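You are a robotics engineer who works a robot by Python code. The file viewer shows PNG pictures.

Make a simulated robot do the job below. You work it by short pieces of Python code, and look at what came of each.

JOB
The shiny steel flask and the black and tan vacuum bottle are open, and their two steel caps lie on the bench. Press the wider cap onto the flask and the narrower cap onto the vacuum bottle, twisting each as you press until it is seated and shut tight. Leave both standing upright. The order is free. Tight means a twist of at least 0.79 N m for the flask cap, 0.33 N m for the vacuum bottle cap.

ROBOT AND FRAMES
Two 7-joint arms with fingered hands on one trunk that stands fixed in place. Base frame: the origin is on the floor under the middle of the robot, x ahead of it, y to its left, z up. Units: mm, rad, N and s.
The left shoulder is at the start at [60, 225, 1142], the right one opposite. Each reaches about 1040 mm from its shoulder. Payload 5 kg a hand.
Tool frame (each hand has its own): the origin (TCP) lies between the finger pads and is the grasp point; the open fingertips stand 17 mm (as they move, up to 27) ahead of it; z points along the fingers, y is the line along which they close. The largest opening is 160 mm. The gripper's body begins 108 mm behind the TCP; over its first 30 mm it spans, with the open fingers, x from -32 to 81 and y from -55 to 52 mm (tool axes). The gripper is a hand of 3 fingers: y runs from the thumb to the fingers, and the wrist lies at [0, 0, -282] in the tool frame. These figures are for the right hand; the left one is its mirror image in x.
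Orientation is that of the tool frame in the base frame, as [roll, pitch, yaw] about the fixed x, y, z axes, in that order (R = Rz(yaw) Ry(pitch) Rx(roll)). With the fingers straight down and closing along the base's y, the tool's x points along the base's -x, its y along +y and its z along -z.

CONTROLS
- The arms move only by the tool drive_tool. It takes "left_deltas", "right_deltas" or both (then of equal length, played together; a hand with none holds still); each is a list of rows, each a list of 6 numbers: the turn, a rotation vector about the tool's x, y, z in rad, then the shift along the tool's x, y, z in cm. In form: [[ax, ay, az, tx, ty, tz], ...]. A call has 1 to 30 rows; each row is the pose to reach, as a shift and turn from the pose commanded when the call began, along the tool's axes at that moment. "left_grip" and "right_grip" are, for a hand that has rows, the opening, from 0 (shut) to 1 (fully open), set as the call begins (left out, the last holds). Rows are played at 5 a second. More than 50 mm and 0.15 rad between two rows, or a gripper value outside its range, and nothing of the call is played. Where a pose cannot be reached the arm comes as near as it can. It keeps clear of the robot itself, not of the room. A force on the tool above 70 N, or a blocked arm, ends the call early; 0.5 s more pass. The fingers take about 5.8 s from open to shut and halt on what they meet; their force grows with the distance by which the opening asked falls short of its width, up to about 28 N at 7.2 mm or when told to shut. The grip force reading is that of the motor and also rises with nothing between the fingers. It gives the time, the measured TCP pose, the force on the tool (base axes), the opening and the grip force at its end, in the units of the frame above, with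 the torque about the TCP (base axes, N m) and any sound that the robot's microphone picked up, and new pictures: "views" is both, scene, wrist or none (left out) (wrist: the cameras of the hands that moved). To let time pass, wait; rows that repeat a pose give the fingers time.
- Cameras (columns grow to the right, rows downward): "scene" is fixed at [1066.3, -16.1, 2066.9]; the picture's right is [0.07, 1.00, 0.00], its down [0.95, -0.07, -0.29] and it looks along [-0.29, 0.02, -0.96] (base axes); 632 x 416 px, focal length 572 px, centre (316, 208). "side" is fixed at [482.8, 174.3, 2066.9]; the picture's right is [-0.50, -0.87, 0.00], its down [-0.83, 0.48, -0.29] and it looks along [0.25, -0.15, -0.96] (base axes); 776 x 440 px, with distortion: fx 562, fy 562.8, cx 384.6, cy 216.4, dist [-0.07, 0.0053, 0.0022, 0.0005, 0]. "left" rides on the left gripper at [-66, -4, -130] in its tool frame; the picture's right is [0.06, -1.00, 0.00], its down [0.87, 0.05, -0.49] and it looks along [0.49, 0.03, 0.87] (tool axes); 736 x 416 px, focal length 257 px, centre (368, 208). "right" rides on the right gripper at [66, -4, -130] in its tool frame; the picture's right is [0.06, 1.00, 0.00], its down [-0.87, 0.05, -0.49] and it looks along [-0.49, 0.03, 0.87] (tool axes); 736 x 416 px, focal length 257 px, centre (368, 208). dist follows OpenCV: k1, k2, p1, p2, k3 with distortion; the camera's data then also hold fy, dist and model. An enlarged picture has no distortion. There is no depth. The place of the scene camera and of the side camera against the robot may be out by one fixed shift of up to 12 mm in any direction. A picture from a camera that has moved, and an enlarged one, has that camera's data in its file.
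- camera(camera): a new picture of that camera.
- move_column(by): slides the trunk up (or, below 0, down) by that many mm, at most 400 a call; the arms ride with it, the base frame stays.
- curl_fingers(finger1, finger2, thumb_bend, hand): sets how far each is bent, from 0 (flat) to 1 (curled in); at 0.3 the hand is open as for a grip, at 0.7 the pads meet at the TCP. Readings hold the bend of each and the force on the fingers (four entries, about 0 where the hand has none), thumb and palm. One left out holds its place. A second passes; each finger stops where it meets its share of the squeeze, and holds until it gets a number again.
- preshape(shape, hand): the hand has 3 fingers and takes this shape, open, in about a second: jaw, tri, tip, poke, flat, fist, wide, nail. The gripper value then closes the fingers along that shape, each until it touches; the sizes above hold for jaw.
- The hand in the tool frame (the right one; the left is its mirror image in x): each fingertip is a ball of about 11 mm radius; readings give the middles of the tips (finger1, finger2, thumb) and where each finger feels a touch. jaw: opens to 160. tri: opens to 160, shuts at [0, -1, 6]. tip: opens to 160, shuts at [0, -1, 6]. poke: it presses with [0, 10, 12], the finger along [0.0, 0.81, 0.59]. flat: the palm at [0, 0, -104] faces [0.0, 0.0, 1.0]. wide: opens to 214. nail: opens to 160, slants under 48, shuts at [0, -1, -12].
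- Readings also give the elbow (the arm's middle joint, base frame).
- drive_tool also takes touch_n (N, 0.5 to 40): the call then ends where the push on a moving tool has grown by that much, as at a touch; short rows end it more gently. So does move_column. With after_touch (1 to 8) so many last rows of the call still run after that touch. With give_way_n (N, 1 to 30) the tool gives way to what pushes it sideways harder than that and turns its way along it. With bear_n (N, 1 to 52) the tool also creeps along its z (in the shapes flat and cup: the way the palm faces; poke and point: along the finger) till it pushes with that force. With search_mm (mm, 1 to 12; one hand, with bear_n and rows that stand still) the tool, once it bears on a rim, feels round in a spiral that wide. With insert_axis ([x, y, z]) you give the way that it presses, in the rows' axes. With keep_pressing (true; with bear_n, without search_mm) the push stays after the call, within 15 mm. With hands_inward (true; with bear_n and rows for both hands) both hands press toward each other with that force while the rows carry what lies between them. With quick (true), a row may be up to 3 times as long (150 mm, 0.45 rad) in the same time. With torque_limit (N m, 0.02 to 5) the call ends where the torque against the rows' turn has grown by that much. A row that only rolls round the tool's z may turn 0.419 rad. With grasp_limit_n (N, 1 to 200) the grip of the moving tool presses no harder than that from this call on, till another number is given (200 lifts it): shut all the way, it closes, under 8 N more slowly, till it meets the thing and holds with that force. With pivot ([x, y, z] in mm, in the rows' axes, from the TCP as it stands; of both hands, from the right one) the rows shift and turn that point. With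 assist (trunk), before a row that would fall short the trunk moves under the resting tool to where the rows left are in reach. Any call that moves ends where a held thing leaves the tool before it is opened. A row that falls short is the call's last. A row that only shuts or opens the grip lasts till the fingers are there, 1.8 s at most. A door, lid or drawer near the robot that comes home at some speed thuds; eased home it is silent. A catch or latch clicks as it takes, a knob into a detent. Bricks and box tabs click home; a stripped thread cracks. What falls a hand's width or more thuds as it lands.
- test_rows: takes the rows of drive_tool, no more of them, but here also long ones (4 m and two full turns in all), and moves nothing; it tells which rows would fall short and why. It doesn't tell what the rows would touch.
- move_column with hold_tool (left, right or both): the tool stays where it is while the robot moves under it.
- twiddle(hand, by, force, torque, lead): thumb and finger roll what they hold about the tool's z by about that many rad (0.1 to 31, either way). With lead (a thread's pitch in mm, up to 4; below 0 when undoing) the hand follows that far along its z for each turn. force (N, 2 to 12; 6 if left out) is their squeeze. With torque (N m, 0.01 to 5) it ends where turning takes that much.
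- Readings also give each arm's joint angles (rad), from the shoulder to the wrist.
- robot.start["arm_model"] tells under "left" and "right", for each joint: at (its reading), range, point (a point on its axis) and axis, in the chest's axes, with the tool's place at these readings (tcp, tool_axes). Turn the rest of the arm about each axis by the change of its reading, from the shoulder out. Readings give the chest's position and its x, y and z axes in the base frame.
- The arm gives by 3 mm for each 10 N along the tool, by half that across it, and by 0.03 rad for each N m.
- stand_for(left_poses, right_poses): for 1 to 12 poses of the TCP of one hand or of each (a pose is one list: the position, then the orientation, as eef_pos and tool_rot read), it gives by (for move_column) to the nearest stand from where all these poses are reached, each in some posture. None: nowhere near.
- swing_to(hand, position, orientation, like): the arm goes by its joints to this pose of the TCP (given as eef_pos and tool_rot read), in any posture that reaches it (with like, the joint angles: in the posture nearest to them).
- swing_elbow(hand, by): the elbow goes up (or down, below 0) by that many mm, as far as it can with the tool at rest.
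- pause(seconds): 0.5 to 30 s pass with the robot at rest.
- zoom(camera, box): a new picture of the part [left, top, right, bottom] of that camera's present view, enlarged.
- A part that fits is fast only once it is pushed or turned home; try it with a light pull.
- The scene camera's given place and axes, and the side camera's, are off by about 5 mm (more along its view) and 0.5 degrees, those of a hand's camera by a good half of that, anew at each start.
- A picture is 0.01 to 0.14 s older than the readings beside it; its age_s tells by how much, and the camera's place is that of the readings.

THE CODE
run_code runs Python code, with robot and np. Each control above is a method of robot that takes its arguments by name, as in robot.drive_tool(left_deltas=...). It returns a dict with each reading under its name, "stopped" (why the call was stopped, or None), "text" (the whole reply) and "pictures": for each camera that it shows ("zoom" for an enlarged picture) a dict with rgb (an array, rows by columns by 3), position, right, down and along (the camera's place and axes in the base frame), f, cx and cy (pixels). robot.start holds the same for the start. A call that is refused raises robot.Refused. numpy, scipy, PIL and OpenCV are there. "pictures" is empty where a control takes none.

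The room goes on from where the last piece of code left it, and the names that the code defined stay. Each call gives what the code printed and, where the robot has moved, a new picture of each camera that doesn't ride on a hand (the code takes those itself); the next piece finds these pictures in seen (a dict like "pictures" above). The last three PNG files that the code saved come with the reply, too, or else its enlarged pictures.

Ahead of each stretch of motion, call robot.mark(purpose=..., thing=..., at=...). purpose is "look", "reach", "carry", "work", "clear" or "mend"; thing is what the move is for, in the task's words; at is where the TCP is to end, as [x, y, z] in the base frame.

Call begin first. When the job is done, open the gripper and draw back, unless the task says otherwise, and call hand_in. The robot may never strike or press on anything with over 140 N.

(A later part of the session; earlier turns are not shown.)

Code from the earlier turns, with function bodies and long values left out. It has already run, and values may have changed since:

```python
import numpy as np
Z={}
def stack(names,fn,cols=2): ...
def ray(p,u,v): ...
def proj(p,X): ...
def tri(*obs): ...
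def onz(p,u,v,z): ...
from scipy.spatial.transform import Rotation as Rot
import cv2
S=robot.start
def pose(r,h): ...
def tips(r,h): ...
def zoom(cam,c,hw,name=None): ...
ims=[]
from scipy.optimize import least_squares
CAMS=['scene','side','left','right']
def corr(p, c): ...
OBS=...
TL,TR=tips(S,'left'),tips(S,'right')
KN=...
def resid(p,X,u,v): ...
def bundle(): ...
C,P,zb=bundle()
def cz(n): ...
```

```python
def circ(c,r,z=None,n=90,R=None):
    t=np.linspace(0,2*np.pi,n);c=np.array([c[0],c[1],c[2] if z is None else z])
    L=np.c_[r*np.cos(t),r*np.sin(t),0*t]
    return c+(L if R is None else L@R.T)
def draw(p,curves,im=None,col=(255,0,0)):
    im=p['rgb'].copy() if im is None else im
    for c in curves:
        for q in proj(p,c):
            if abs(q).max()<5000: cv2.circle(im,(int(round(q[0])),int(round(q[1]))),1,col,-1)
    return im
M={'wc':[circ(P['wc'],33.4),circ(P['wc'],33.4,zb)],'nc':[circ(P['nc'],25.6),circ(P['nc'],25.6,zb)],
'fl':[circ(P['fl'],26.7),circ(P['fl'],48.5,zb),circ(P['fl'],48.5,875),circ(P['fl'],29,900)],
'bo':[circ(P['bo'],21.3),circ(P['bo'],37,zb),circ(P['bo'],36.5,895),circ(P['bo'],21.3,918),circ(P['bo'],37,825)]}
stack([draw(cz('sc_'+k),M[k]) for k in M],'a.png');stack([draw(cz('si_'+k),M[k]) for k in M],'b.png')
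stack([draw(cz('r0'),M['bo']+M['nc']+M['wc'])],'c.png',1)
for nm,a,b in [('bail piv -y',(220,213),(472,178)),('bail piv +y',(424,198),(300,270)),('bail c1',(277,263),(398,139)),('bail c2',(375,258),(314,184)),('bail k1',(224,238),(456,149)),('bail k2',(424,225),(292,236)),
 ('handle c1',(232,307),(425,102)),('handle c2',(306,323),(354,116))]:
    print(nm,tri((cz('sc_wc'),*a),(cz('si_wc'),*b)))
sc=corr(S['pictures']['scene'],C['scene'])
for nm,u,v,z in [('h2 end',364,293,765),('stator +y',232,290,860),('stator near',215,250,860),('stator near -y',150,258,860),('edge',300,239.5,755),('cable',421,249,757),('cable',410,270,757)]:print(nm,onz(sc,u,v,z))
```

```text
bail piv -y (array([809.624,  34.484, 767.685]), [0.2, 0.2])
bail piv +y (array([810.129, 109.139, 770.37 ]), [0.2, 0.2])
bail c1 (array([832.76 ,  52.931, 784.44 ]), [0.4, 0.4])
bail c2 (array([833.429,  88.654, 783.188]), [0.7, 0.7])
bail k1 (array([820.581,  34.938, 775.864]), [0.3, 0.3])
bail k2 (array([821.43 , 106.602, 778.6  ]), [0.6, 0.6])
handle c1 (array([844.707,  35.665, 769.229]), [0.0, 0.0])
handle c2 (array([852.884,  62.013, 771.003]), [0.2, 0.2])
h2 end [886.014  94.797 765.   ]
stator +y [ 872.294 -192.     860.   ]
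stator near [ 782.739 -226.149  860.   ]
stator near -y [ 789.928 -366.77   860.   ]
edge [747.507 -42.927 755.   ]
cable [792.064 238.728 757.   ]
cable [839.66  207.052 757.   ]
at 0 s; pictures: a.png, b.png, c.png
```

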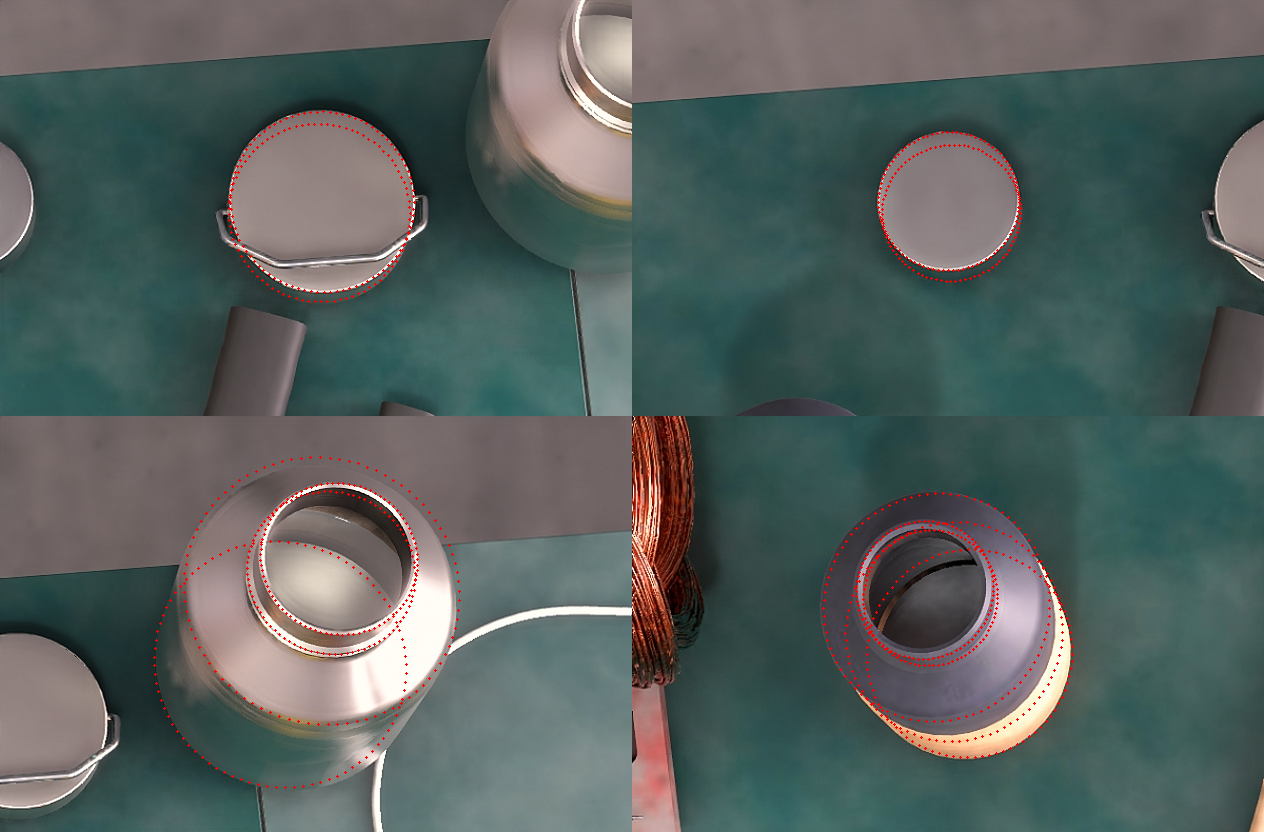

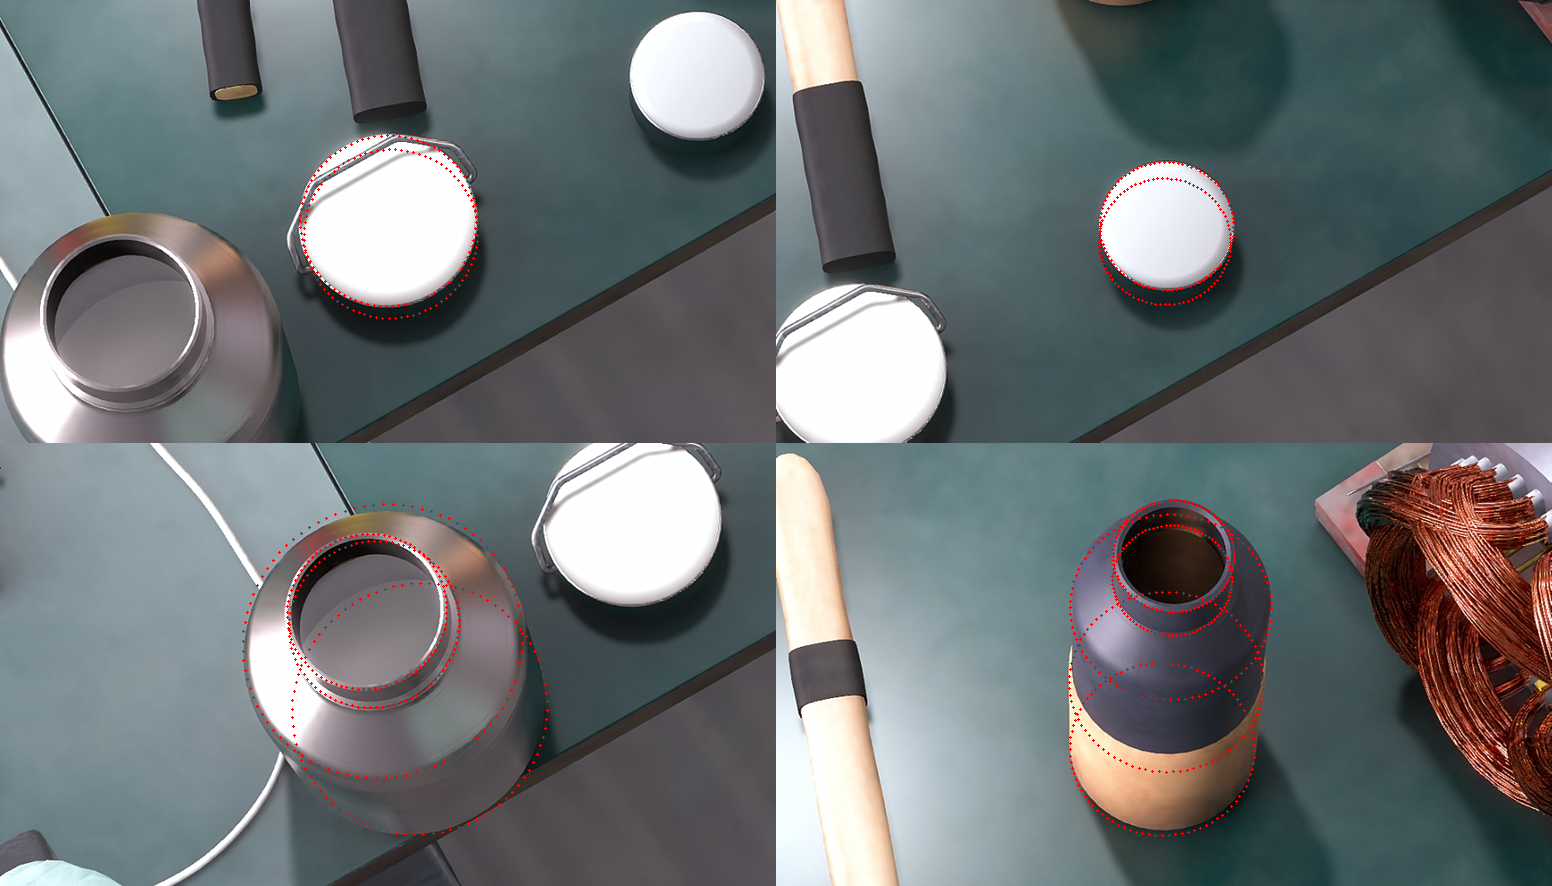

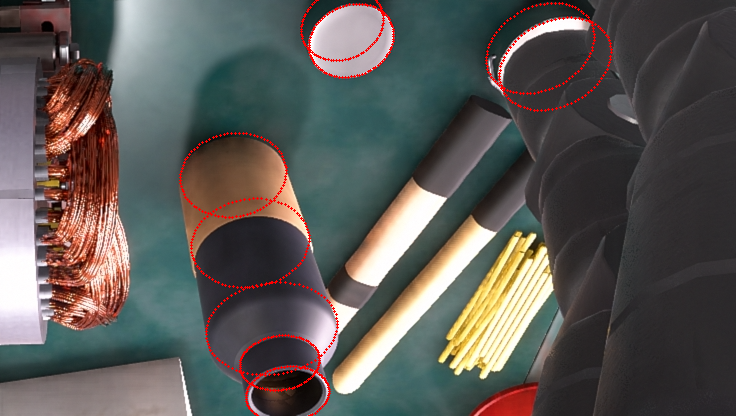

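```python
from scipy.spatial.transform import Slerp
def Rz(a): return Rot.from_euler('z',a,degrees=True).as_matrix()
def Rdown(az,tilt=0,taz=0):
    y=np.array([np.cos(np.radians(az)),np.sin(np.radians(az)),0]);z=np.array([0,0,-1.]);R=np.c_[np.cross(y,z),y,z]
    d=np.array([np.cos(np.radians(taz)),np.sin(np.radians(taz)),0])
    return Rot.from_rotvec(np.cross(z,d)*np.radians(tilt)).as_matrix()@R
def Rside(h,az,pitch=0):
    a,b=np.radians([az,pitch]);z=np.array([np.cos(a)*np.cos(b),np.sin(a)*np.cos(b),-np.sin(b)])
    y=np.array([-np.sin(a),np.cos(a),0])*(1 if h=='left' else -1)
    return np.c_[np.cross(y,z),y,z]
def rows(ref,poses):
    p0,R0=ref
    return [[float(v) for v in np.r_[Rot.from_matrix(R0.T@R).as_rotvec(),R0.T@(np.array(p)-p0)/10]] for p,R in poses]
cur={h:pose(S,h) for h in('left','right')}
for t in(0,2,3,4,5,6):
    r=robot.test_rows(left_deltas=rows(cur['left'],[((809.4,71.3,950),Rdown(29,t,-11.6)),((809.4,71.3,784),Rdown(29,t,-11.6))]))
    print('L',t,r['text'])
for t in(0,1,2,3,4):
    r=robot.test_rows(right_deltas=rows(cur['right'],[((799.8,-59.2,950),Rdown(140,t,12.6)),((799.8,-59.2,784),Rdown(140,t,12.6))]))
    print('R',t,r['text'])
print(r.keys())
```

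```text
L 0 left hand would fall short: row 1, 2 (row 1: the arm is stretched; short by 17.0 mm and 0.052 rad; no clear posture reaches the last pose from here; it does with the tool turned by [-0.07, -0.244, 0.0] rad about the base axes; with assist the robot looks for a place from which the rows are in reach)
left fingertips at the last pose, as now bent (base frame): [[896.0, 103.0, 777.0], [882.0, 129.0, 777.0], [729.0, 28.0, 779.0]]
L 2 every row is in reach
left fingertips at the last pose, as now bent (base frame): [[897.0, 103.0, 780.0], [882.0, 129.0, 780.0], [729.0, 27.0, 776.0]]
L 3 every row is in reach
left fingertips at the last pose, as now bent (base frame): [[897.0, 103.0, 782.0], [882.0, 129.0, 781.0], [730.0, 27.0, 775.0]]
L 4 every row is in reach
left fingertips at the last pose, as now bent (base frame): [[897.0, 103.0, 783.0], [882.0, 129.0, 782.0], [730.0, 27.0, 774.0]]
L 5 every row is in reach
left fingertips at the last pose, as now bent (base frame): [[897.0, 103.0, 784.0], [882.0, 129.0, 783.0], [730.0, 27.0, 773.0]]
L 6 every row is in reach
left fingertips at the last pose, as now bent (base frame): [[897.0, 103.0, 786.0], [882.0, 129.0, 784.0], [730.0, 27.0, 771.0]]
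R 0 right hand would fall short: row 1 (row 1: the arm is stretched; short by 5.0 mm and 0.017 rad; the last pose is in reach with the trunk moved by -50.0 mm; with assist the robot looks for a place from which the rows are in reach)
right fingertips at the last pose, as now bent (base frame): [[721.0, -13.0, 778.0], [741.0, 10.0, 778.0], [870.0, -119.0, 779.0]]
R 1 every row is in reach
right fingertips at the last pose, as now bent (base frame): [[722.0, -13.0, 776.0], [741.0, 10.0, 777.0], [870.0, -119.0, 780.0]]
R 2 every row is in reach
right fingertips at the last pose, as now bent (base frame): [[722.0, -13.0, 775.0], [741.0, 10.0, 776.0], [870.0, -119.0, 781.0]]
R 3 every row is in reach
right fingertips at the last pose, as now bent (base frame): [[722.0, -13.0, 774.0], [741.0, 10.0, 775.0], [870.0, -119.0, 782.0]]
R 4 every row is in reach
right fingertips at the last pose, as now bent (base frame): [[722.0, -13.0, 773.0], [741.0, 10.0, 775.0], [870.0, -119.0, 783.0]]
dict_keys(['stopped', 'text', 'every row is in reach', 'right fingertips at the last pose, as now bent (base frame)', 'pictures'])
at 0 s; pictures: scene, side
```

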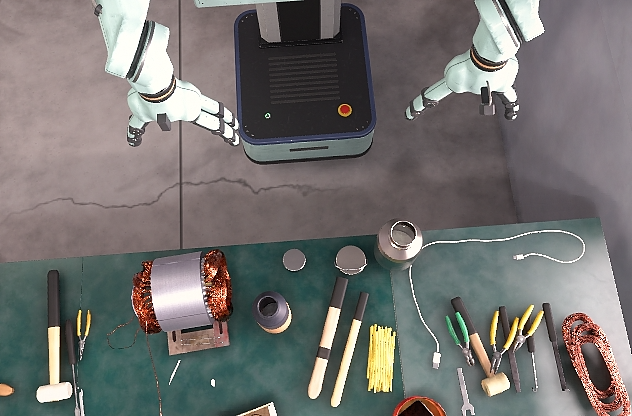

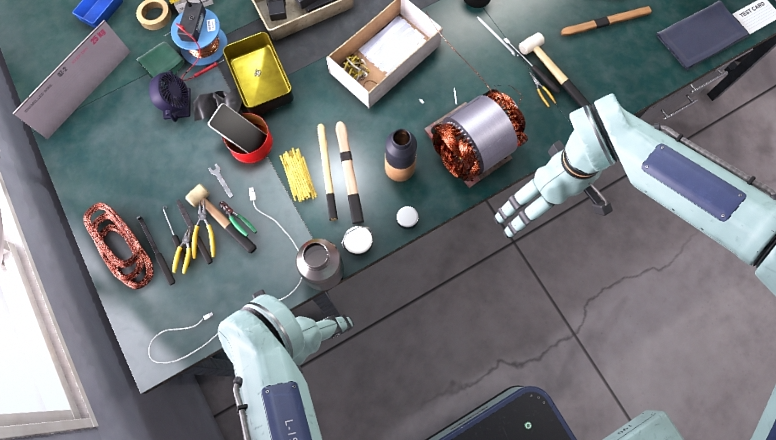

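```python
from scipy.interpolate import CubicSpline
def ease(n,a=0.25):
    t=np.linspace(0,1,2001);v=np.minimum(1,np.minimum(t,1-t)/a);s=np.cumsum(v);s=(s-s[0])/(s[-1]-s[0])
    return np.interp(np.arange(1,n+1)/n,t,s)
def bez(pts,s):
    pts=np.array(pts,float);t=np.linspace(0,1,400)[:,None]
    from math import comb
    n=len(pts)-1;B=sum(comb(n,i)*t**i*(1-t)**(n-i)*pts[i] for i in range(n+1))
    L=np.r_[0,np.cumsum(np.linalg.norm(np.diff(B,axis=0),axis=1))]
    if L[-1]<1e-9: return np.repeat(pts[:1],len(s),0)
    return np.c_[[np.interp(s*L[-1],L,B[:,k]) for k in range(3)]].T
def path(a,b,n,via=(),rspan=(0,1)):
    s=ease(n);Ps=bez([a[0],*via,b[0]],s)
    sl=Slerp([0,1],Rot.from_matrix([a[1],b[1]]));u=np.clip((s-rspan[0])/(rspan[1]-rspan[0]),0,1)
    return list(zip(Ps,sl(u).as_matrix()))
def steps(a,ps):
    q=[a]+list(ps)
    return max(np.linalg.norm(q[i+1][0]-q[i][0]) for i in range(len(ps))),max(Rot.from_matrix(q[i][1].T@q[i+1][1]).magnitude() for i in range(len(ps)))
cmd={'left':(np.array([611.,277.9,1108.1]),Rdown(90)),'right':(np.array([622.1,-235.3,1107.3]),Rdown(90))}
last=S
def show(r,hs=('left','right')):
    print('t',r['time_s'],'stopped',r['stopped'],'chest',r.get('chest position'),{k:v for k,v in r.items() if not k.startswith(('left_','right_','chest','trunk')) and k not in('text','pictures','stopped','time_s')})
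    for h in hs:
        print(h,{k[len(h)+1:]:(v.tolist() if hasattr(v,'tolist') else v) for k,v in r.items() if k.startswith(h+'_')})
        p,R=pose(r,h);print('  err',p-cmd[h][0],Rot.from_matrix(R@cmd[h][1].T).as_rotvec())
def go(left=None,right=None,**kw):
    global last
    a={}
    for h,ps in(('left',left),('right',right)):
        if ps is not None: a[h+'_deltas']=rows(cmd[h],ps)
    r=robot.drive_tool(**a,**kw);last=r
    for h,ps in(('left',left),('right',right)):
        if ps is not None:
            cmd[h]=(np.array(ps[-1][0],float),ps[-1][1]) if not r['stopped'] and 'bear_n' not in kw and 'give_way_n' not in kw else pose(r,h)
    show(r,[h for h,ps in(('left',left),('right',right)) if ps is not None]);return r
def test(left=None,right=None):
    a={}
    for h,ps in(('left',left),('right',right)):
        if ps is not None: a[h+'_deltas']=rows(cmd[h],ps);print(h,steps(cmd[h],ps))
    print(robot.test_rows(**a)['text'])
RL=Rdown(29,3.2,-11.6);RR=Rside('right',40)
pl=path(cmd['left'],(np.array([808.,70.,880.]),RL),24,via=[(740,70,1080),(808,60,1020)],rspan=(0,0.7))
fl=np.array([790.3,175.6,842.])
pr=path(cmd['right'],(fl-220*RR[:,2],RR),24)
test(pl,pr)
for (a,A),(b,B) in zip(pl,pr):print(a,b,b-282*B[:,2])
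test(right=pr[::3]+[pr[-1],(fl-100*RR[:,2],RR),(fl,RR)])
```

```text
left (np.float64(23.52752835405132), 0.08460110218493302)
right (np.float64(21.009058464630517), 0.14739219166658715)
every row is in reach
left fingertips at the last pose, as now bent (base frame): [[895.0, 101.0, 879.0], [881.0, 127.0, 878.0], [728.0, 25.0, 871.0]]
right fingertips at the last pose, as now bent (base frame): [[685.0, -30.0, 857.0], [685.0, -30.0, 827.0], [567.0, 108.0, 842.0]]
[ 612.04   276.226 1107.872] [ 622.098 -234.037 1106.057] [ 622.962 -236.441 1388.045]
[ 615.147  271.251 1107.181] [ 622.094 -230.28  1102.358] [ 625.405 -239.879 1384.175]
[ 620.353  263.003 1105.981] [ 622.086 -224.026 1096.202] [ 629.057 -245.711 1377.28 ]
[ 627.713  251.53  1104.191] [ 622.075 -215.278 1087.589] [ 633.28  -254.029 1366.689]
[ 637.312  236.908 1101.681] [ 622.062 -204.035 1076.52 ] [ 637.141 -264.803 1351.482]
[ 649.261  219.257 1098.243] [ 622.045 -190.296 1062.995] [ 639.409 -277.731 1330.535]
[ 662.573  200.339 1093.949] [ 622.027 -175.324 1048.256] [ 638.768 -290.986 1304.9  ]
[ 676.202  181.822 1088.958] [ 622.008 -160.353 1033.517] [ 634.897 -302.776 1276.568]
[ 690.153  163.806 1083.104] [ 621.99  -145.381 1018.778] [ 627.878 -312.521 1245.832]
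[ 704.415  146.429 1076.171] [ 621.972 -130.41  1004.039] [ 617.864 -319.686 1213.041]
[ 718.94   129.89  1067.876] [ 621.953 -115.438  989.3  ] [ 605.072 -323.79  1178.585]
[ 733.612  114.475 1057.865] [ 621.935 -100.467  974.562] [ 589.778 -324.419 1142.892]
[ 748.191  100.584 1045.725] [621.917 -85.495 959.823] [ 572.313 -321.236 1106.417]
[ 762.24    88.731 1031.075] [621.898 -70.524 945.084] [ 553.057 -313.985 1069.63 ]
[ 775.117   79.436 1013.755] [621.88  -55.552 930.345] [ 532.426 -302.497 1033.01 ]
[786.118  72.985 994.019] [621.862 -40.581 915.606] [ 510.867 -286.699  997.031]
[794.782  69.225 972.497] [621.843 -25.609 900.867] [ 488.847 -266.607  962.155]
[801.04   67.633 949.889] [621.825 -10.638 886.128] [ 466.844 -242.333  928.817]
[804.847  67.538 928.692] [621.808   3.071 872.632] [ 447.117 -216.608  899.984]
[806.773  68.116 911.187] [621.795  14.285 861.593] [ 431.539 -193.234  877.807]
[807.627  68.84  897.532] [621.784  23.003 853.01 ] [ 419.906 -173.712  861.534]
[807.928  69.461 887.777] [621.776  29.226 846.884] [ 411.911 -159.103  850.472]
[807.995  69.863 881.932] [621.772  32.954 843.214] [ 407.26  -150.097  844.076]
[808.  70. 880.] [621.77   34.187 842.   ] [ 405.746 -147.079  842.   ]
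right (np.float64(119.99999999999993), 0.44217657499976076)
every row is in reach
right fingertips at the last pose, as now bent (base frame): [[854.0, 111.0, 857.0], [854.0, 111.0, 827.0], [735.0, 249.0, 842.0]]
at 0 s; pictures: scene, side
```

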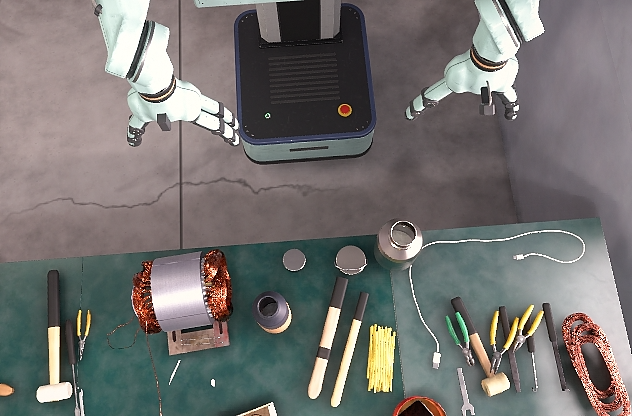

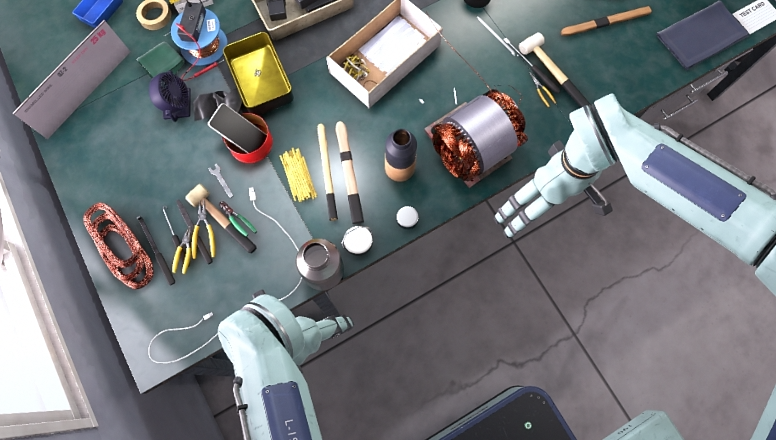

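```python
robot.mark(purpose='reach',thing='wider cap',at=[808,71,784])
r=go(pl,pr,left_grip=86/160,right_grip=0.82,views='wrist')
Z['L1']=dict(r['pictures']['left'],cam='left');Z['R1']=dict(r['pictures']['right'],cam='right');r1=r
allM=sum(M.values(),[])
def ctr(cam,X): return proj(robot.camera(camera=cam)['pictures'][cam],X)[0]
zoom('left',ctr('left',P['wc']),130,'L1z');zoom('right',ctr('right',P['fl']-[0,0,30]),130,'R1z')
stack([draw(cz(n),allM) for n in('L1','R1','L1z','R1z')],'a.png');stack(['L1z','R1z'],'b.png')
```

```text
t 5.2 stopped None chest [-1.6, -0.5, 1142.8] {"left joints allow a turn about the tool's z of": [3.316, -2.618], "right joints allow a turn about the tool's z of": [6.283, -0.175]}
left {'eef_pos': [808.0, 70.3, 881.0], 'tool_rot': [3.101, 0.039, 2.08], 'wrist_force': [0.7, -0.8, -0.6], 'ft_torque': [0.01, 0.01, 0.02], 'finger_gap': 85.3, 'grip_force': 0.1, 'shape': 'jaw', 'bend': [0.49, 0.49, 0.48], 'finger forces': [0.0, 0.0, 0.1, 0.0, 0.1, 0.1], 'fingertips': [[-15.0, 53.6, 5.7], [14.1, 53.0, 6.2], [-0.5, -55.0, 5.6]], 'joint angles': [-0.176, 1.367, 0.086, 0.536, -0.887, 1.522, 0.386], 'elbow': [455.5, 171.3, 1207.8]}
  err [0.  0.3 1. ] [-0.003  0.     0.004]
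right {'eef_pos': [623.0, 32.4, 843.2], 'tool_rot': [2.787, -1.566, 1.054], 'wrist_force': [-0.2, -0.5, 0.3], 'ft_torque': [0.03, -0.03, -0.04], 'finger_gap': 129.6, 'grip_force': 0.0, 'shape': 'jaw', 'bend': [0.37, 0.37, 0.38], 'finger forces': [0.0, 0.0, 0.1, 0.0, 0.1, 0.0], 'fingertips': [[15.3, 75.6, 6.6], [-14.2, 75.9, 5.6], [-0.2, -76.9, 4.7]], 'joint angles': [0.607, 1.496, 0.485, 2.037, 1.855, 1.285, -2.793], 'elbow': [399.8, -426.6, 1062.9]}
  err [ 1.23  -1.787  1.2  ] [-0.004  0.002  0.001]
at 5 s; pictures: scene, side, a.png, b.png
```

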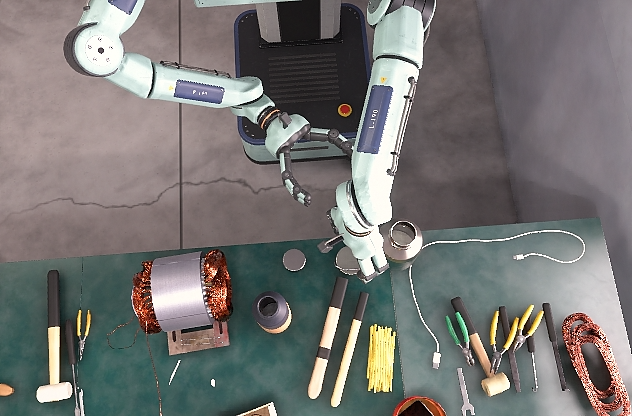

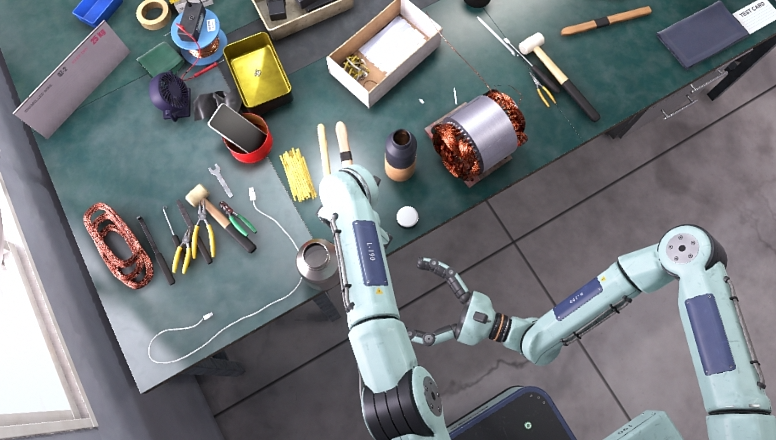

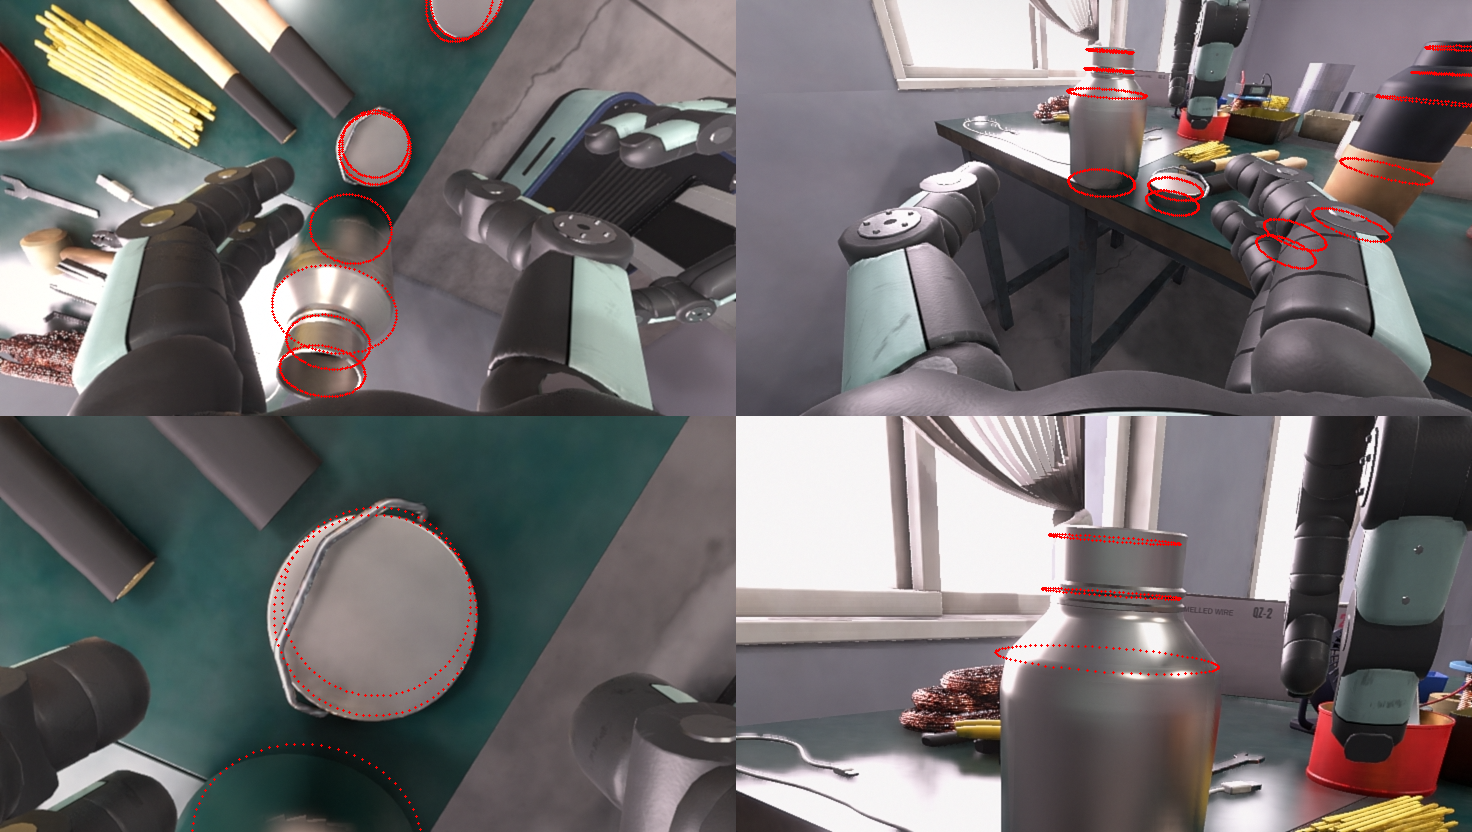

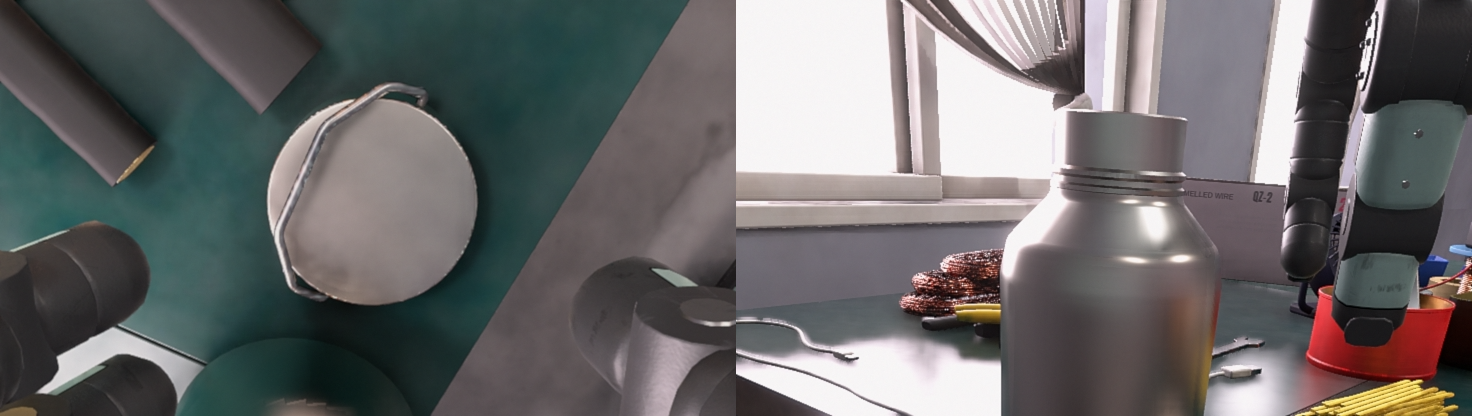

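```python
zoom('left',ctr('left',P['fl']-[0,0,10]),90,'L1f');zoom('right',ctr('right',P['wc']),62,'R1w');zoom('right',ctr('right',P['fl']-[0,0,10]),62,'R1f');zoom('left',(640,140),70,'L1r')
zoom('left',(370,200),130,'L1o');zoom('right',(385,190),170,'R1o')
def tipdraw(p,r,im=None):
    im=p['rgb'].copy() if im is None else im
    for h in('left','right'):
        for X in tips(r,h):
            d=X-p['position'];L=np.linalg.norm(d)
            if d@p['along']<20: continue
            d=d/L;a=np.cross(d,[0.3,0.5,0.8]);a/=np.linalg.norm(a)
            draw(p,[circ(X,11,n=30,R=np.c_[a,np.cross(d,a),d])],im,(0,255,0))
    return im
stack([tipdraw(cz(n),r1) for n in('L1f','R1w','R1f','L1r','L1o','R1o')],'a.png')
stack([tipdraw(cz('R1z'),r1)],'b.png',1)
```

```text
at 5 s; pictures: a.png, b.png
```

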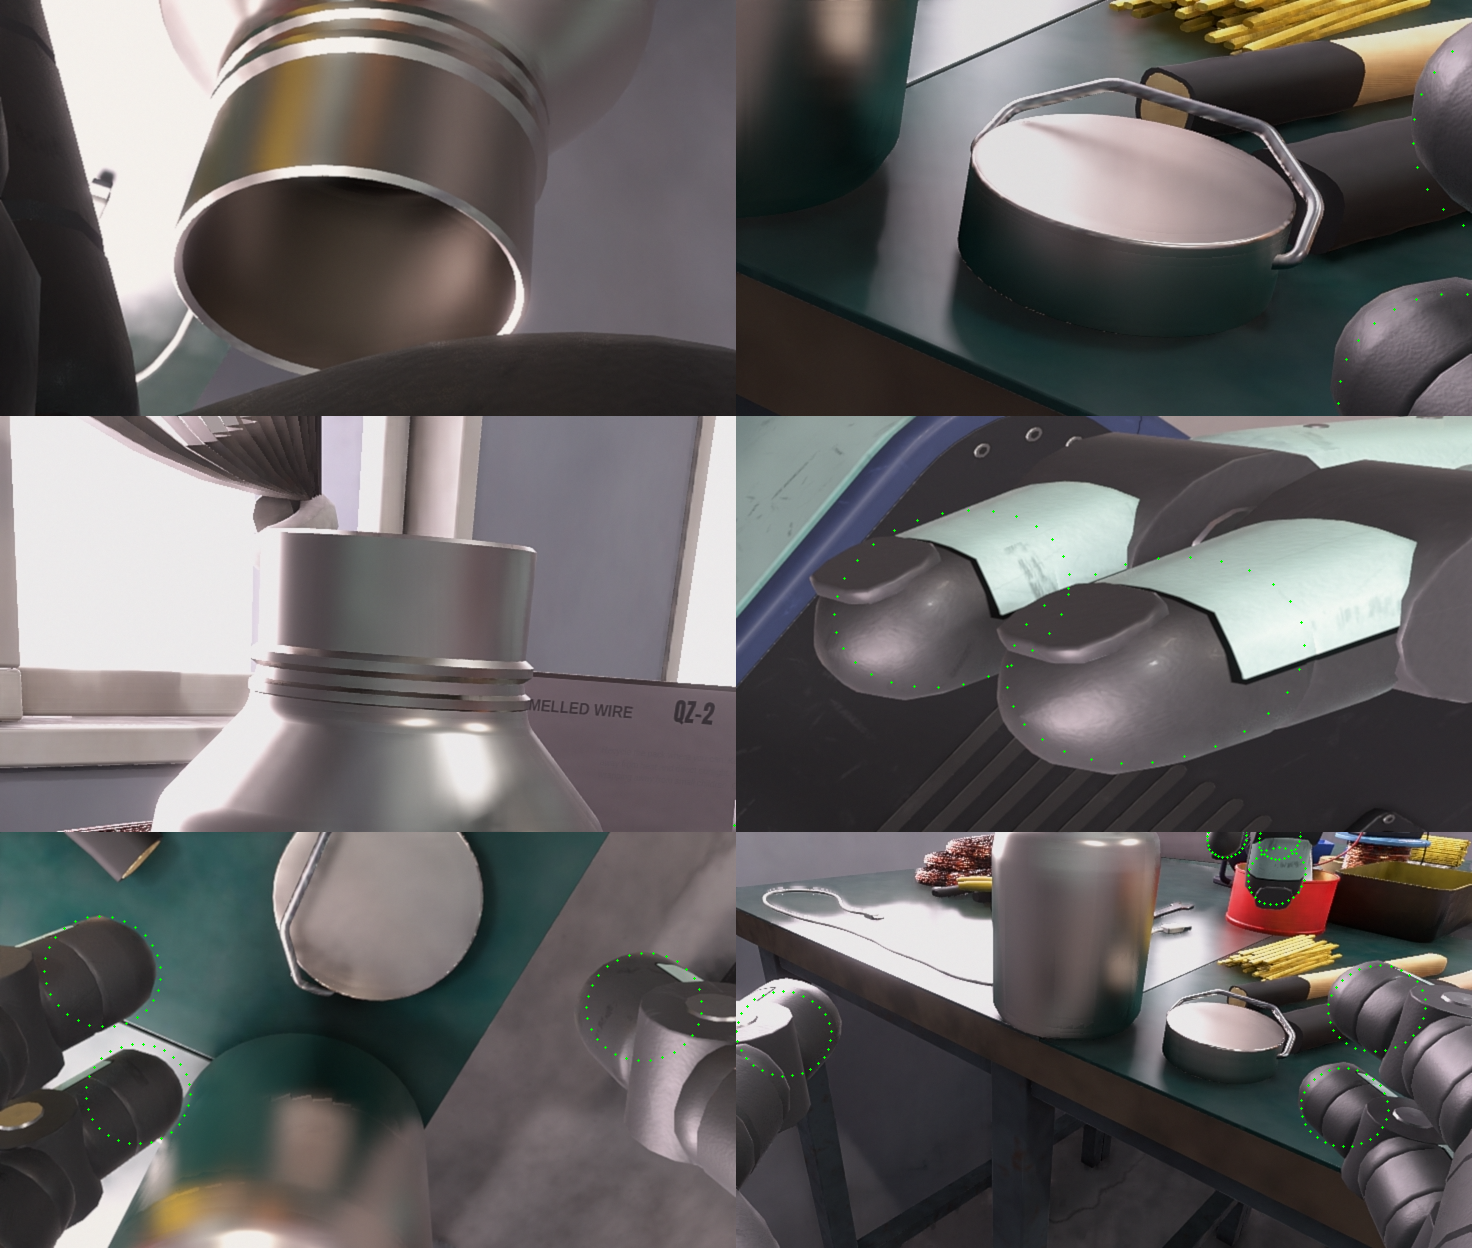

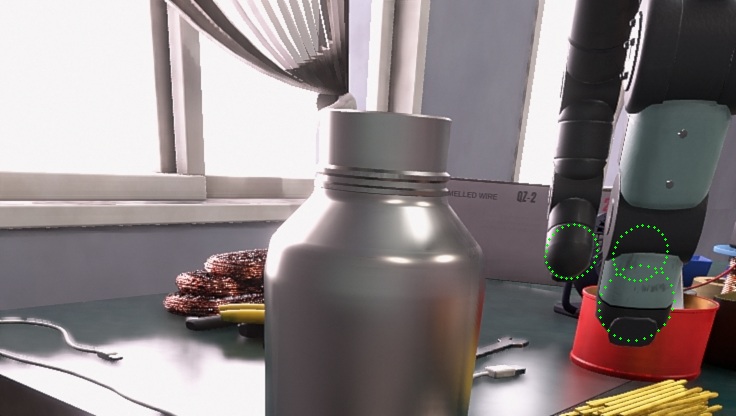

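```python
EDG=[('wc','L1z',[(267,203),(478,203),(372,305),(440,122),(300,127),(447,275)]),
('fl','L1f',[(173,262),(524,297),(330,165),(230,187),(440,190),(215,331),(290,368)]),
('wc','R1w',[(236,155),(560,208),(464,248),(344,115)]),
('wcb','R1w',[(222,245),(439,336),(304,309)]),
('wc','sc_wc',[(229,201),(415,201),(322,110),(322,292)]),
('fl','sc_fl',[(259,142),(417,142),(338,66),(338,219)]),
('fl','si_fl',[(286,168),(446,168),(366,90),(366,247)]),
('nc','sc_nc',[(246,201),(388,201)]),('bo','sc_bo',[(224,174),(362,174)])]
OBS['fl']=[('sc_fl',338,142),('si_fl',366,168),('R1f',398,123)]
T1L,T1R=tips(r1,'left'),tips(r1,'right')
KN2=[(T1L[0],'L1o',99,139),(T1L[2],'L1o',635,177),(T1L[1],'L1o',131,266),(T1R[2],'R1o',59,195),(T1R[0],'R1o',641,172),(T1R[1],'R1o',607,272),(T1L[1],'R1z',570,253)]
def cres(p,c,r,pts,R=None):
    X=circ(c,r,n=240,R=R);Q=proj(p,X);out=[]
    for uv in pts:
        i=min(np.argmin(((Q-uv)**2).sum(1)),238);t=Q[i+1]-Q[i];t/=np.linalg.norm(t);e=np.array(uv)-Q[i]
        out.append((t[0]*e[1]-t[1]*e[0])*((X[i]-p['position'])@p['along'])/p['f'])
    return np.array(out)
def bundle2():
    names=list(OBS);X0=np.array([P[k] for k in names])
    def f(x):
        C=dict(zip(CAMS,x[:24].reshape(4,6)));Rr=dict(zip(['wc','nc','fl','bo'],x[25:29]));P=dict(zip(names,x[29:].reshape(-1,3)));r=[]
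        cc={}
        def g(n):
            if n not in cc: cc[n]=corr(Z[n],C[Z[n]['cam']])
            return cc[n]
        for c in CAMS:
            s=(0.009,8) if c in('scene','side') else (0.004,2)
            r+=list(C[c][:3]/s[0])+list(C[c][3:]/s[1])
        for k in names:
            for n,u,v in OBS[k]: r+=list(resid(g(n),P[k],u,v)/0.6)
            if k[0]=='b' and k[1].isdigit(): r.append((P[k][2]-x[24])/0.7)
        for X,n,u,v in KN: r+=list(resid(g(n),X,u,v)/1.5)
        for X,n,u,v in KN2: r+=list(resid(g(n),X,u,v)/1.2)
        for k,n,pts in EDG:
            c=P[k[:2]].copy()
            if k[2:]=='b': c[2]=x[24]
            r+=list(cres(g(n),c,Rr[k[:2]],pts)/0.6)
        return np.array(r)
    s=least_squares(f,np.r_[np.concatenate([C[c] for c in CAMS]),zb,33.4,25.6,26.7,21.3,X0.ravel()],x_scale='jac',max_nfev=20)
    sd=np.sqrt(np.diag(np.linalg.inv(s.jac.T@s.jac)))
    C2=dict(zip(CAMS,s.x[:24].reshape(4,6)));P2=dict(zip(names,s.x[29:].reshape(-1,3)))
    print('cost',s.cost,len(s.fun),'bench',s.x[24],sd[24],'radii',s.x[25:29],'max',abs(s.fun).max())
    for c in C2:print(c,C2[c])
    for k,e in list(zip(P2,sd[29:].reshape(-1,3)))[:4]:print(k,P2[k],e)
    return C2,P2,s.x[24]
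C,P,zb=bundle2()
print(onz(cz('L1z'),262,113,768),onz(cz('L1z'),320,50,768))
print(Z['L1']['position'],pose(r1,'left')[0]+pose(r1,'left')[1]@[-66,-4,-130])
print(r1['text'])
```

```text
cost 13.717013939913699 142 bench 761.5280284988669 0.7628966207258279 radii [33.709 25.808 26.77  21.449] max 1.4436449551258763
scene [-0.    -0.01   0.004  1.131  5.194 -4.086]
side [-0.    -0.004 -0.001 -5.901 -0.175  4.151]
left [ 0.003 -0.005 -0.004  0.49   0.836 -0.525]
right [-0.002 -0.002 -0.    -2.887  1.608 -1.28 ]
wc [809.479  69.806 781.007] [0.599 0.448 0.719]
nc [799.801 -60.14  780.159] [0.753 0.482 1.46 ]
fl [790.828 174.268 922.304] [0.54  0.549 0.633]
bo [ 922.814 -110.945  940.986] [0.822 0.545 1.118]
[853.903  60.819 768.   ] [844.644  35.544 768.   ]
[ 831.    11.5 1012.3] [ 829.588   12.613 1013.205]
time_s: 5.2
left_eef_pos: [808.0, 70.3, 881.0]
left_tool_rot: [3.101, 0.039, 2.08]
left_wrist_force: [0.7, -0.8, -0.6]
left_ft_torque: [0.01, 0.01, 0.02]
left_finger_gap: 85.3
left_grip_force: 0.1
left_shape: jaw
left_bend: [0.49, 0.49, 0.48]
left_finger forces: [0.0, 0.0, 0.1, 0.0, 0.1, 0.1]
left_fingertips: [[-15.0, 53.6, 5.7], [14.1, 53.0, 6.2], [-0.5, -55.0, 5.6]]
left_joint angles: [-0.176, 1.367, 0.086, 0.536, -0.887, 1.522, 0.386]
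left_elbow: [455.5, 171.3, 1207.8]
right_eef_pos: [623.0, 32.4, 843.2]
right_tool_rot: [2.787, -1.566, 1.054]
right_wrist_force: [-0.2, -0.5, 0.3]
right_ft_torque: [0.03, -0.03, -0.04]
right_finger_gap: 129.6
right_grip_force: 0.0
right_shape: jaw
right_bend: [0.37, 0.37, 0.38]
right_finger forces: [0.0, 0.0, 0.1, 0.0, 0.1, 0.0]
right_fingertips: [[15.3, 75.6, 6.6], [-14.2, 75.9, 5.6], [-0.2, -76.9, 4.7]]
right_joint angles: [0.607, 1.496, 0.485, 2.037, 1.855, 1.285, -2.793]
right_elbow: [399.8, -426.6, 1062.9]
left joints allow a turn about the tool's z of: [3.316, -2.618]
right joints allow a turn about the tool's z of: [6.283, -0.175]
trunk travel left (down, up): [-530.0, 60.0]
chest position: [-1.6, -0.5, 1142.8]
chest axes: [[1.0, 0.0, -0.0001], [0.0, 1.0, 0.0], [0.0001, 0.0, 1.0]]
at 5 s; pictures: none, as the robot has not moved
```

```python
robot.mark(purpose='reach',thing='wider cap',at=[809,70,781])
r=go(path(cmd['left'],(np.array([808.8,69.5,780.8]),RL),8),views='wrist')
print(tips(r,'left'))
zoom('right',ctr('right',P['wc']),75,'R2w');zoom('left',(370,200),170,'L2o')
stack([tipdraw(cz(n),r) for n in('R2w','L2o')],'a.png')
```

```text
t 7.1 stopped None chest [-1.5, -0.6, 1142.8] {"left joints allow a turn about the tool's z of": [3.491, -2.618]}
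left {'eef_pos': [809.0, 68.1, 782.5], 'tool_rot': [3.102, 0.04, 2.078], 'wrist_force': [-0.5, 0.0, 0.7], 'ft_torque': [-0.04, 0.0, 0.02], 'finger_gap': 85.3, 'grip_force': 0.1, 'shape': 'jaw', 'bend': [0.49, 0.49, 0.48], 'finger forces': [0.0, 0.0, 0.0, 0.0, 0.0, 0.0], 'fingertips': [[-15.0, 53.6, 5.7], [14.1, 53.0, 6.2], [-0.5, -55.0, 5.6]], 'joint angles': [-0.138, 1.532, 0.082, 0.443, -0.857, 1.414, 0.412], 'elbow': [458.2, 163.4, 1139.9]}
  err [ 0.2 -1.4  1.7] [-0.005  0.001  0.002]
[[863.362  80.999 779.529]
 [848.742 106.115 777.842]
 [761.549  40.805 774.754]]
at 7 s; pictures: scene, side, a.png
```

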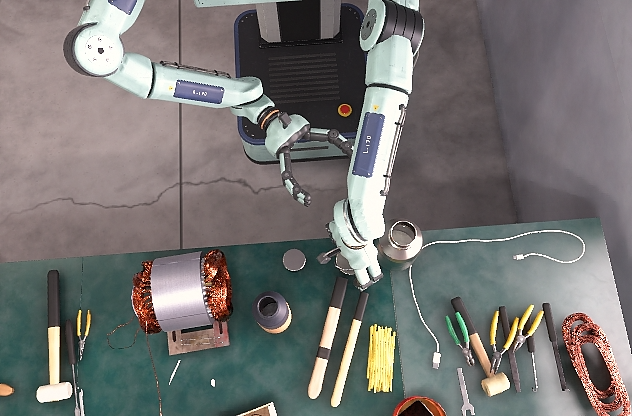

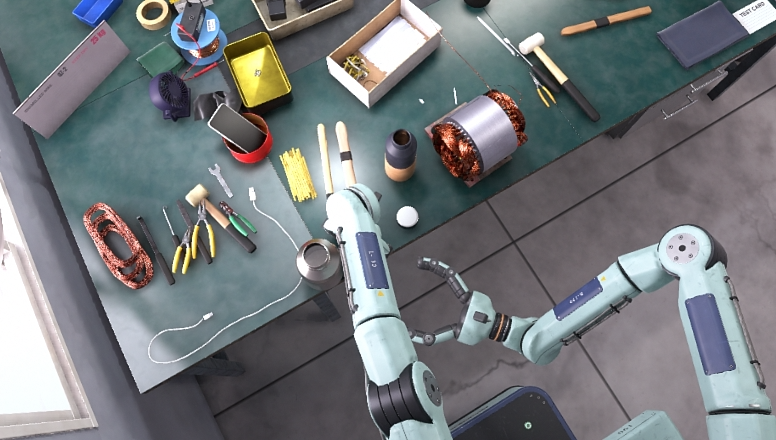

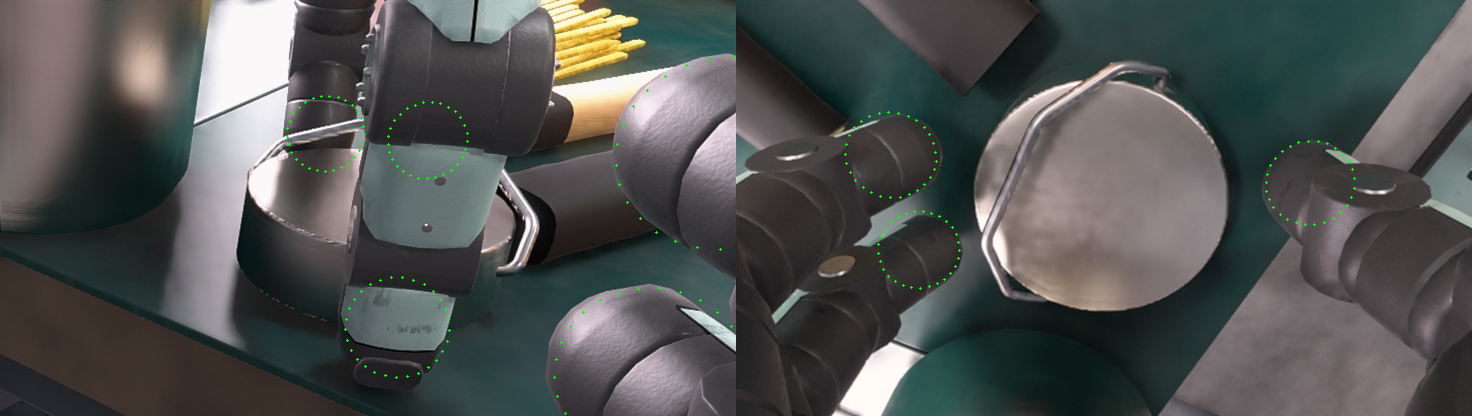

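```python
g=(np.array([808.8,70.7,778.9]),RL)
r=go([g]*4,left_grip=0.0)
print(tips(r,'left'))
zoom('right',ctr('right',P['wc']),75,'R3w');zoom('left',(370,200),120,'L3o');r3=r
M['wc']=[circ(P['wc'],33.7),circ(P['wc'],33.7,zb)]
stack([draw(cz(n),M['wc'],tipdraw(cz(n),r)) for n in('R3w','L3o')],'a.png')
```

```text
t 8.4 stopped None chest [-1.7, -0.6, 1142.8] {"left joints allow a turn about the tool's z of": [3.491, -2.618]}
left {'eef_pos': [809.2, 70.7, 781.3], 'tool_rot': [3.103, 0.04, 2.078], 'wrist_force': [-0.7, 0.2, 1.9], 'mean force': [-0.29, 0.13, 1.44], 'ft_torque': [-0.05, 0.13, 0.01], 'finger_gap': 59.9, 'grip_force': 9.3, 'shape': 'jaw', 'bend': [0.55, 0.55, 0.54], 'finger forces': [0.9, 1.4, 0.1, 0.1, 4.0, 0.1], 'fingertips': [[-15.2, 41.5, 7.0], [14.5, 40.7, 6.6], [-0.6, -44.3, 5.2]], 'touch': [[-10.8, 32.1, 5.5], [12.2, 31.4, 5.5], [2.8, -41.2, 11.1]], 'joint angles': [-0.136, 1.536, 0.082, 0.44, -0.857, 1.417, 0.407], 'elbow': [458.0, 162.0, 1137.2]}
  err [0.4 0.  2.4] [-0.005  0.002  0.002]
[[853.167  77.51  776.519]
 [838.032 103.067 775.699]
 [771.107  48.53  774.424]]
at 8 s; pictures: scene, side, a.png
```

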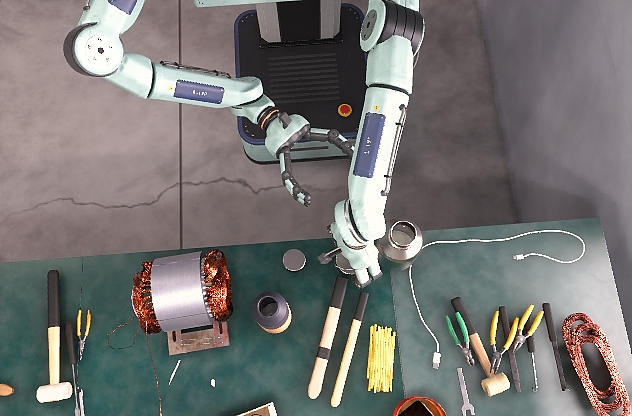

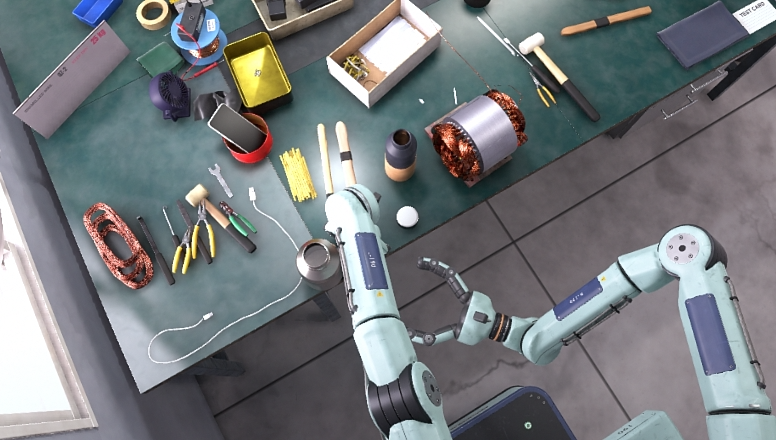

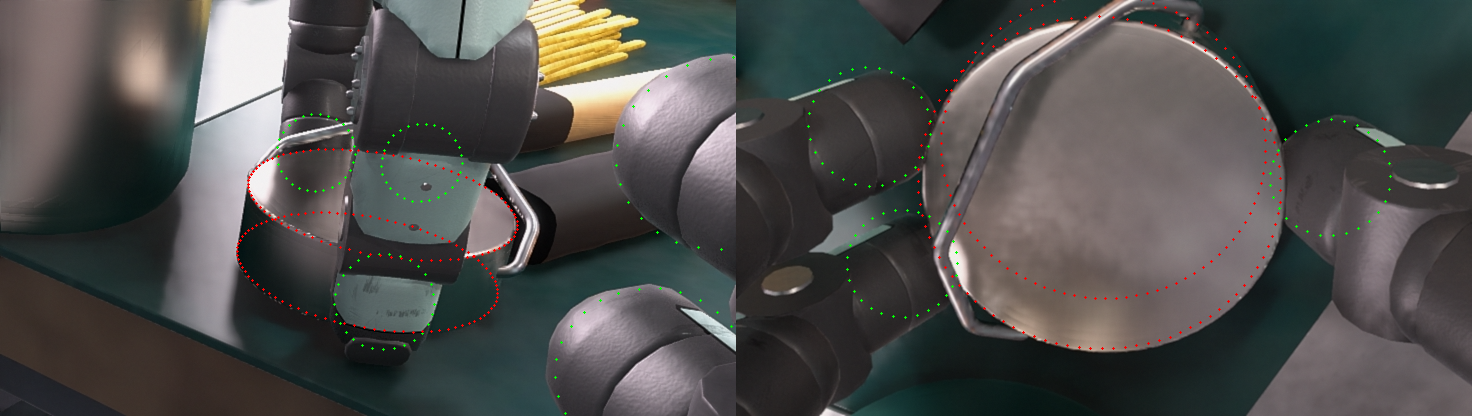

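```python
r=robot.camera(camera='left');print(list(r.keys()),r['text'])
if 'left_grip_force' not in r: r=robot.pause(seconds=0.5)
show(r,['left']);last=r3=r
zoom('right',ctr('right',P['wc']),75,'R3w');zoom('left',(370,200),120,'L3o')
stack([draw(cz(n),M['wc'],tipdraw(cz(n),r)) for n in('R3w','L3o')],'a.png')
```

```text
['stopped', 'text', 'taken', 'pictures'] taken
t 8.9 stopped None chest [-1.6, -0.6, 1142.8] {}
left {'eef_pos': [809.4, 70.4, 780.6], 'tool_rot': [3.104, 0.04, 2.077], 'wrist_force': [-0.7, -0.7, 0.6], 'mean force': [-0.54, -0.55, 0.47], 'ft_torque': [0.0, 0.04, -0.01], 'finger_gap': 58.2, 'grip_force': 28.0, 'shape': 'jaw', 'bend': [0.56, 0.56, 0.55], 'finger forces': [12.9, 13.3, 0.1, 0.1, 27.0, 0.1], 'fingertips': [[-15.8, 39.2, 4.9], [15.3, 38.5, 6.4], [0.5, -41.3, 3.9]], 'touch': [[-11.6, 31.9, 5.3], [12.2, 31.1, 5.5], [-0.6, -33.2, 5.6]], 'joint angles': [-0.136, 1.536, 0.082, 0.44, -0.857, 1.415, 0.408], 'elbow': [458.0, 162.0, 1137.2]}
  err [ 0.6 -0.3  1.7] [-0.006  0.002  0.001]
at 9 s; pictures: scene, side, a.png
```

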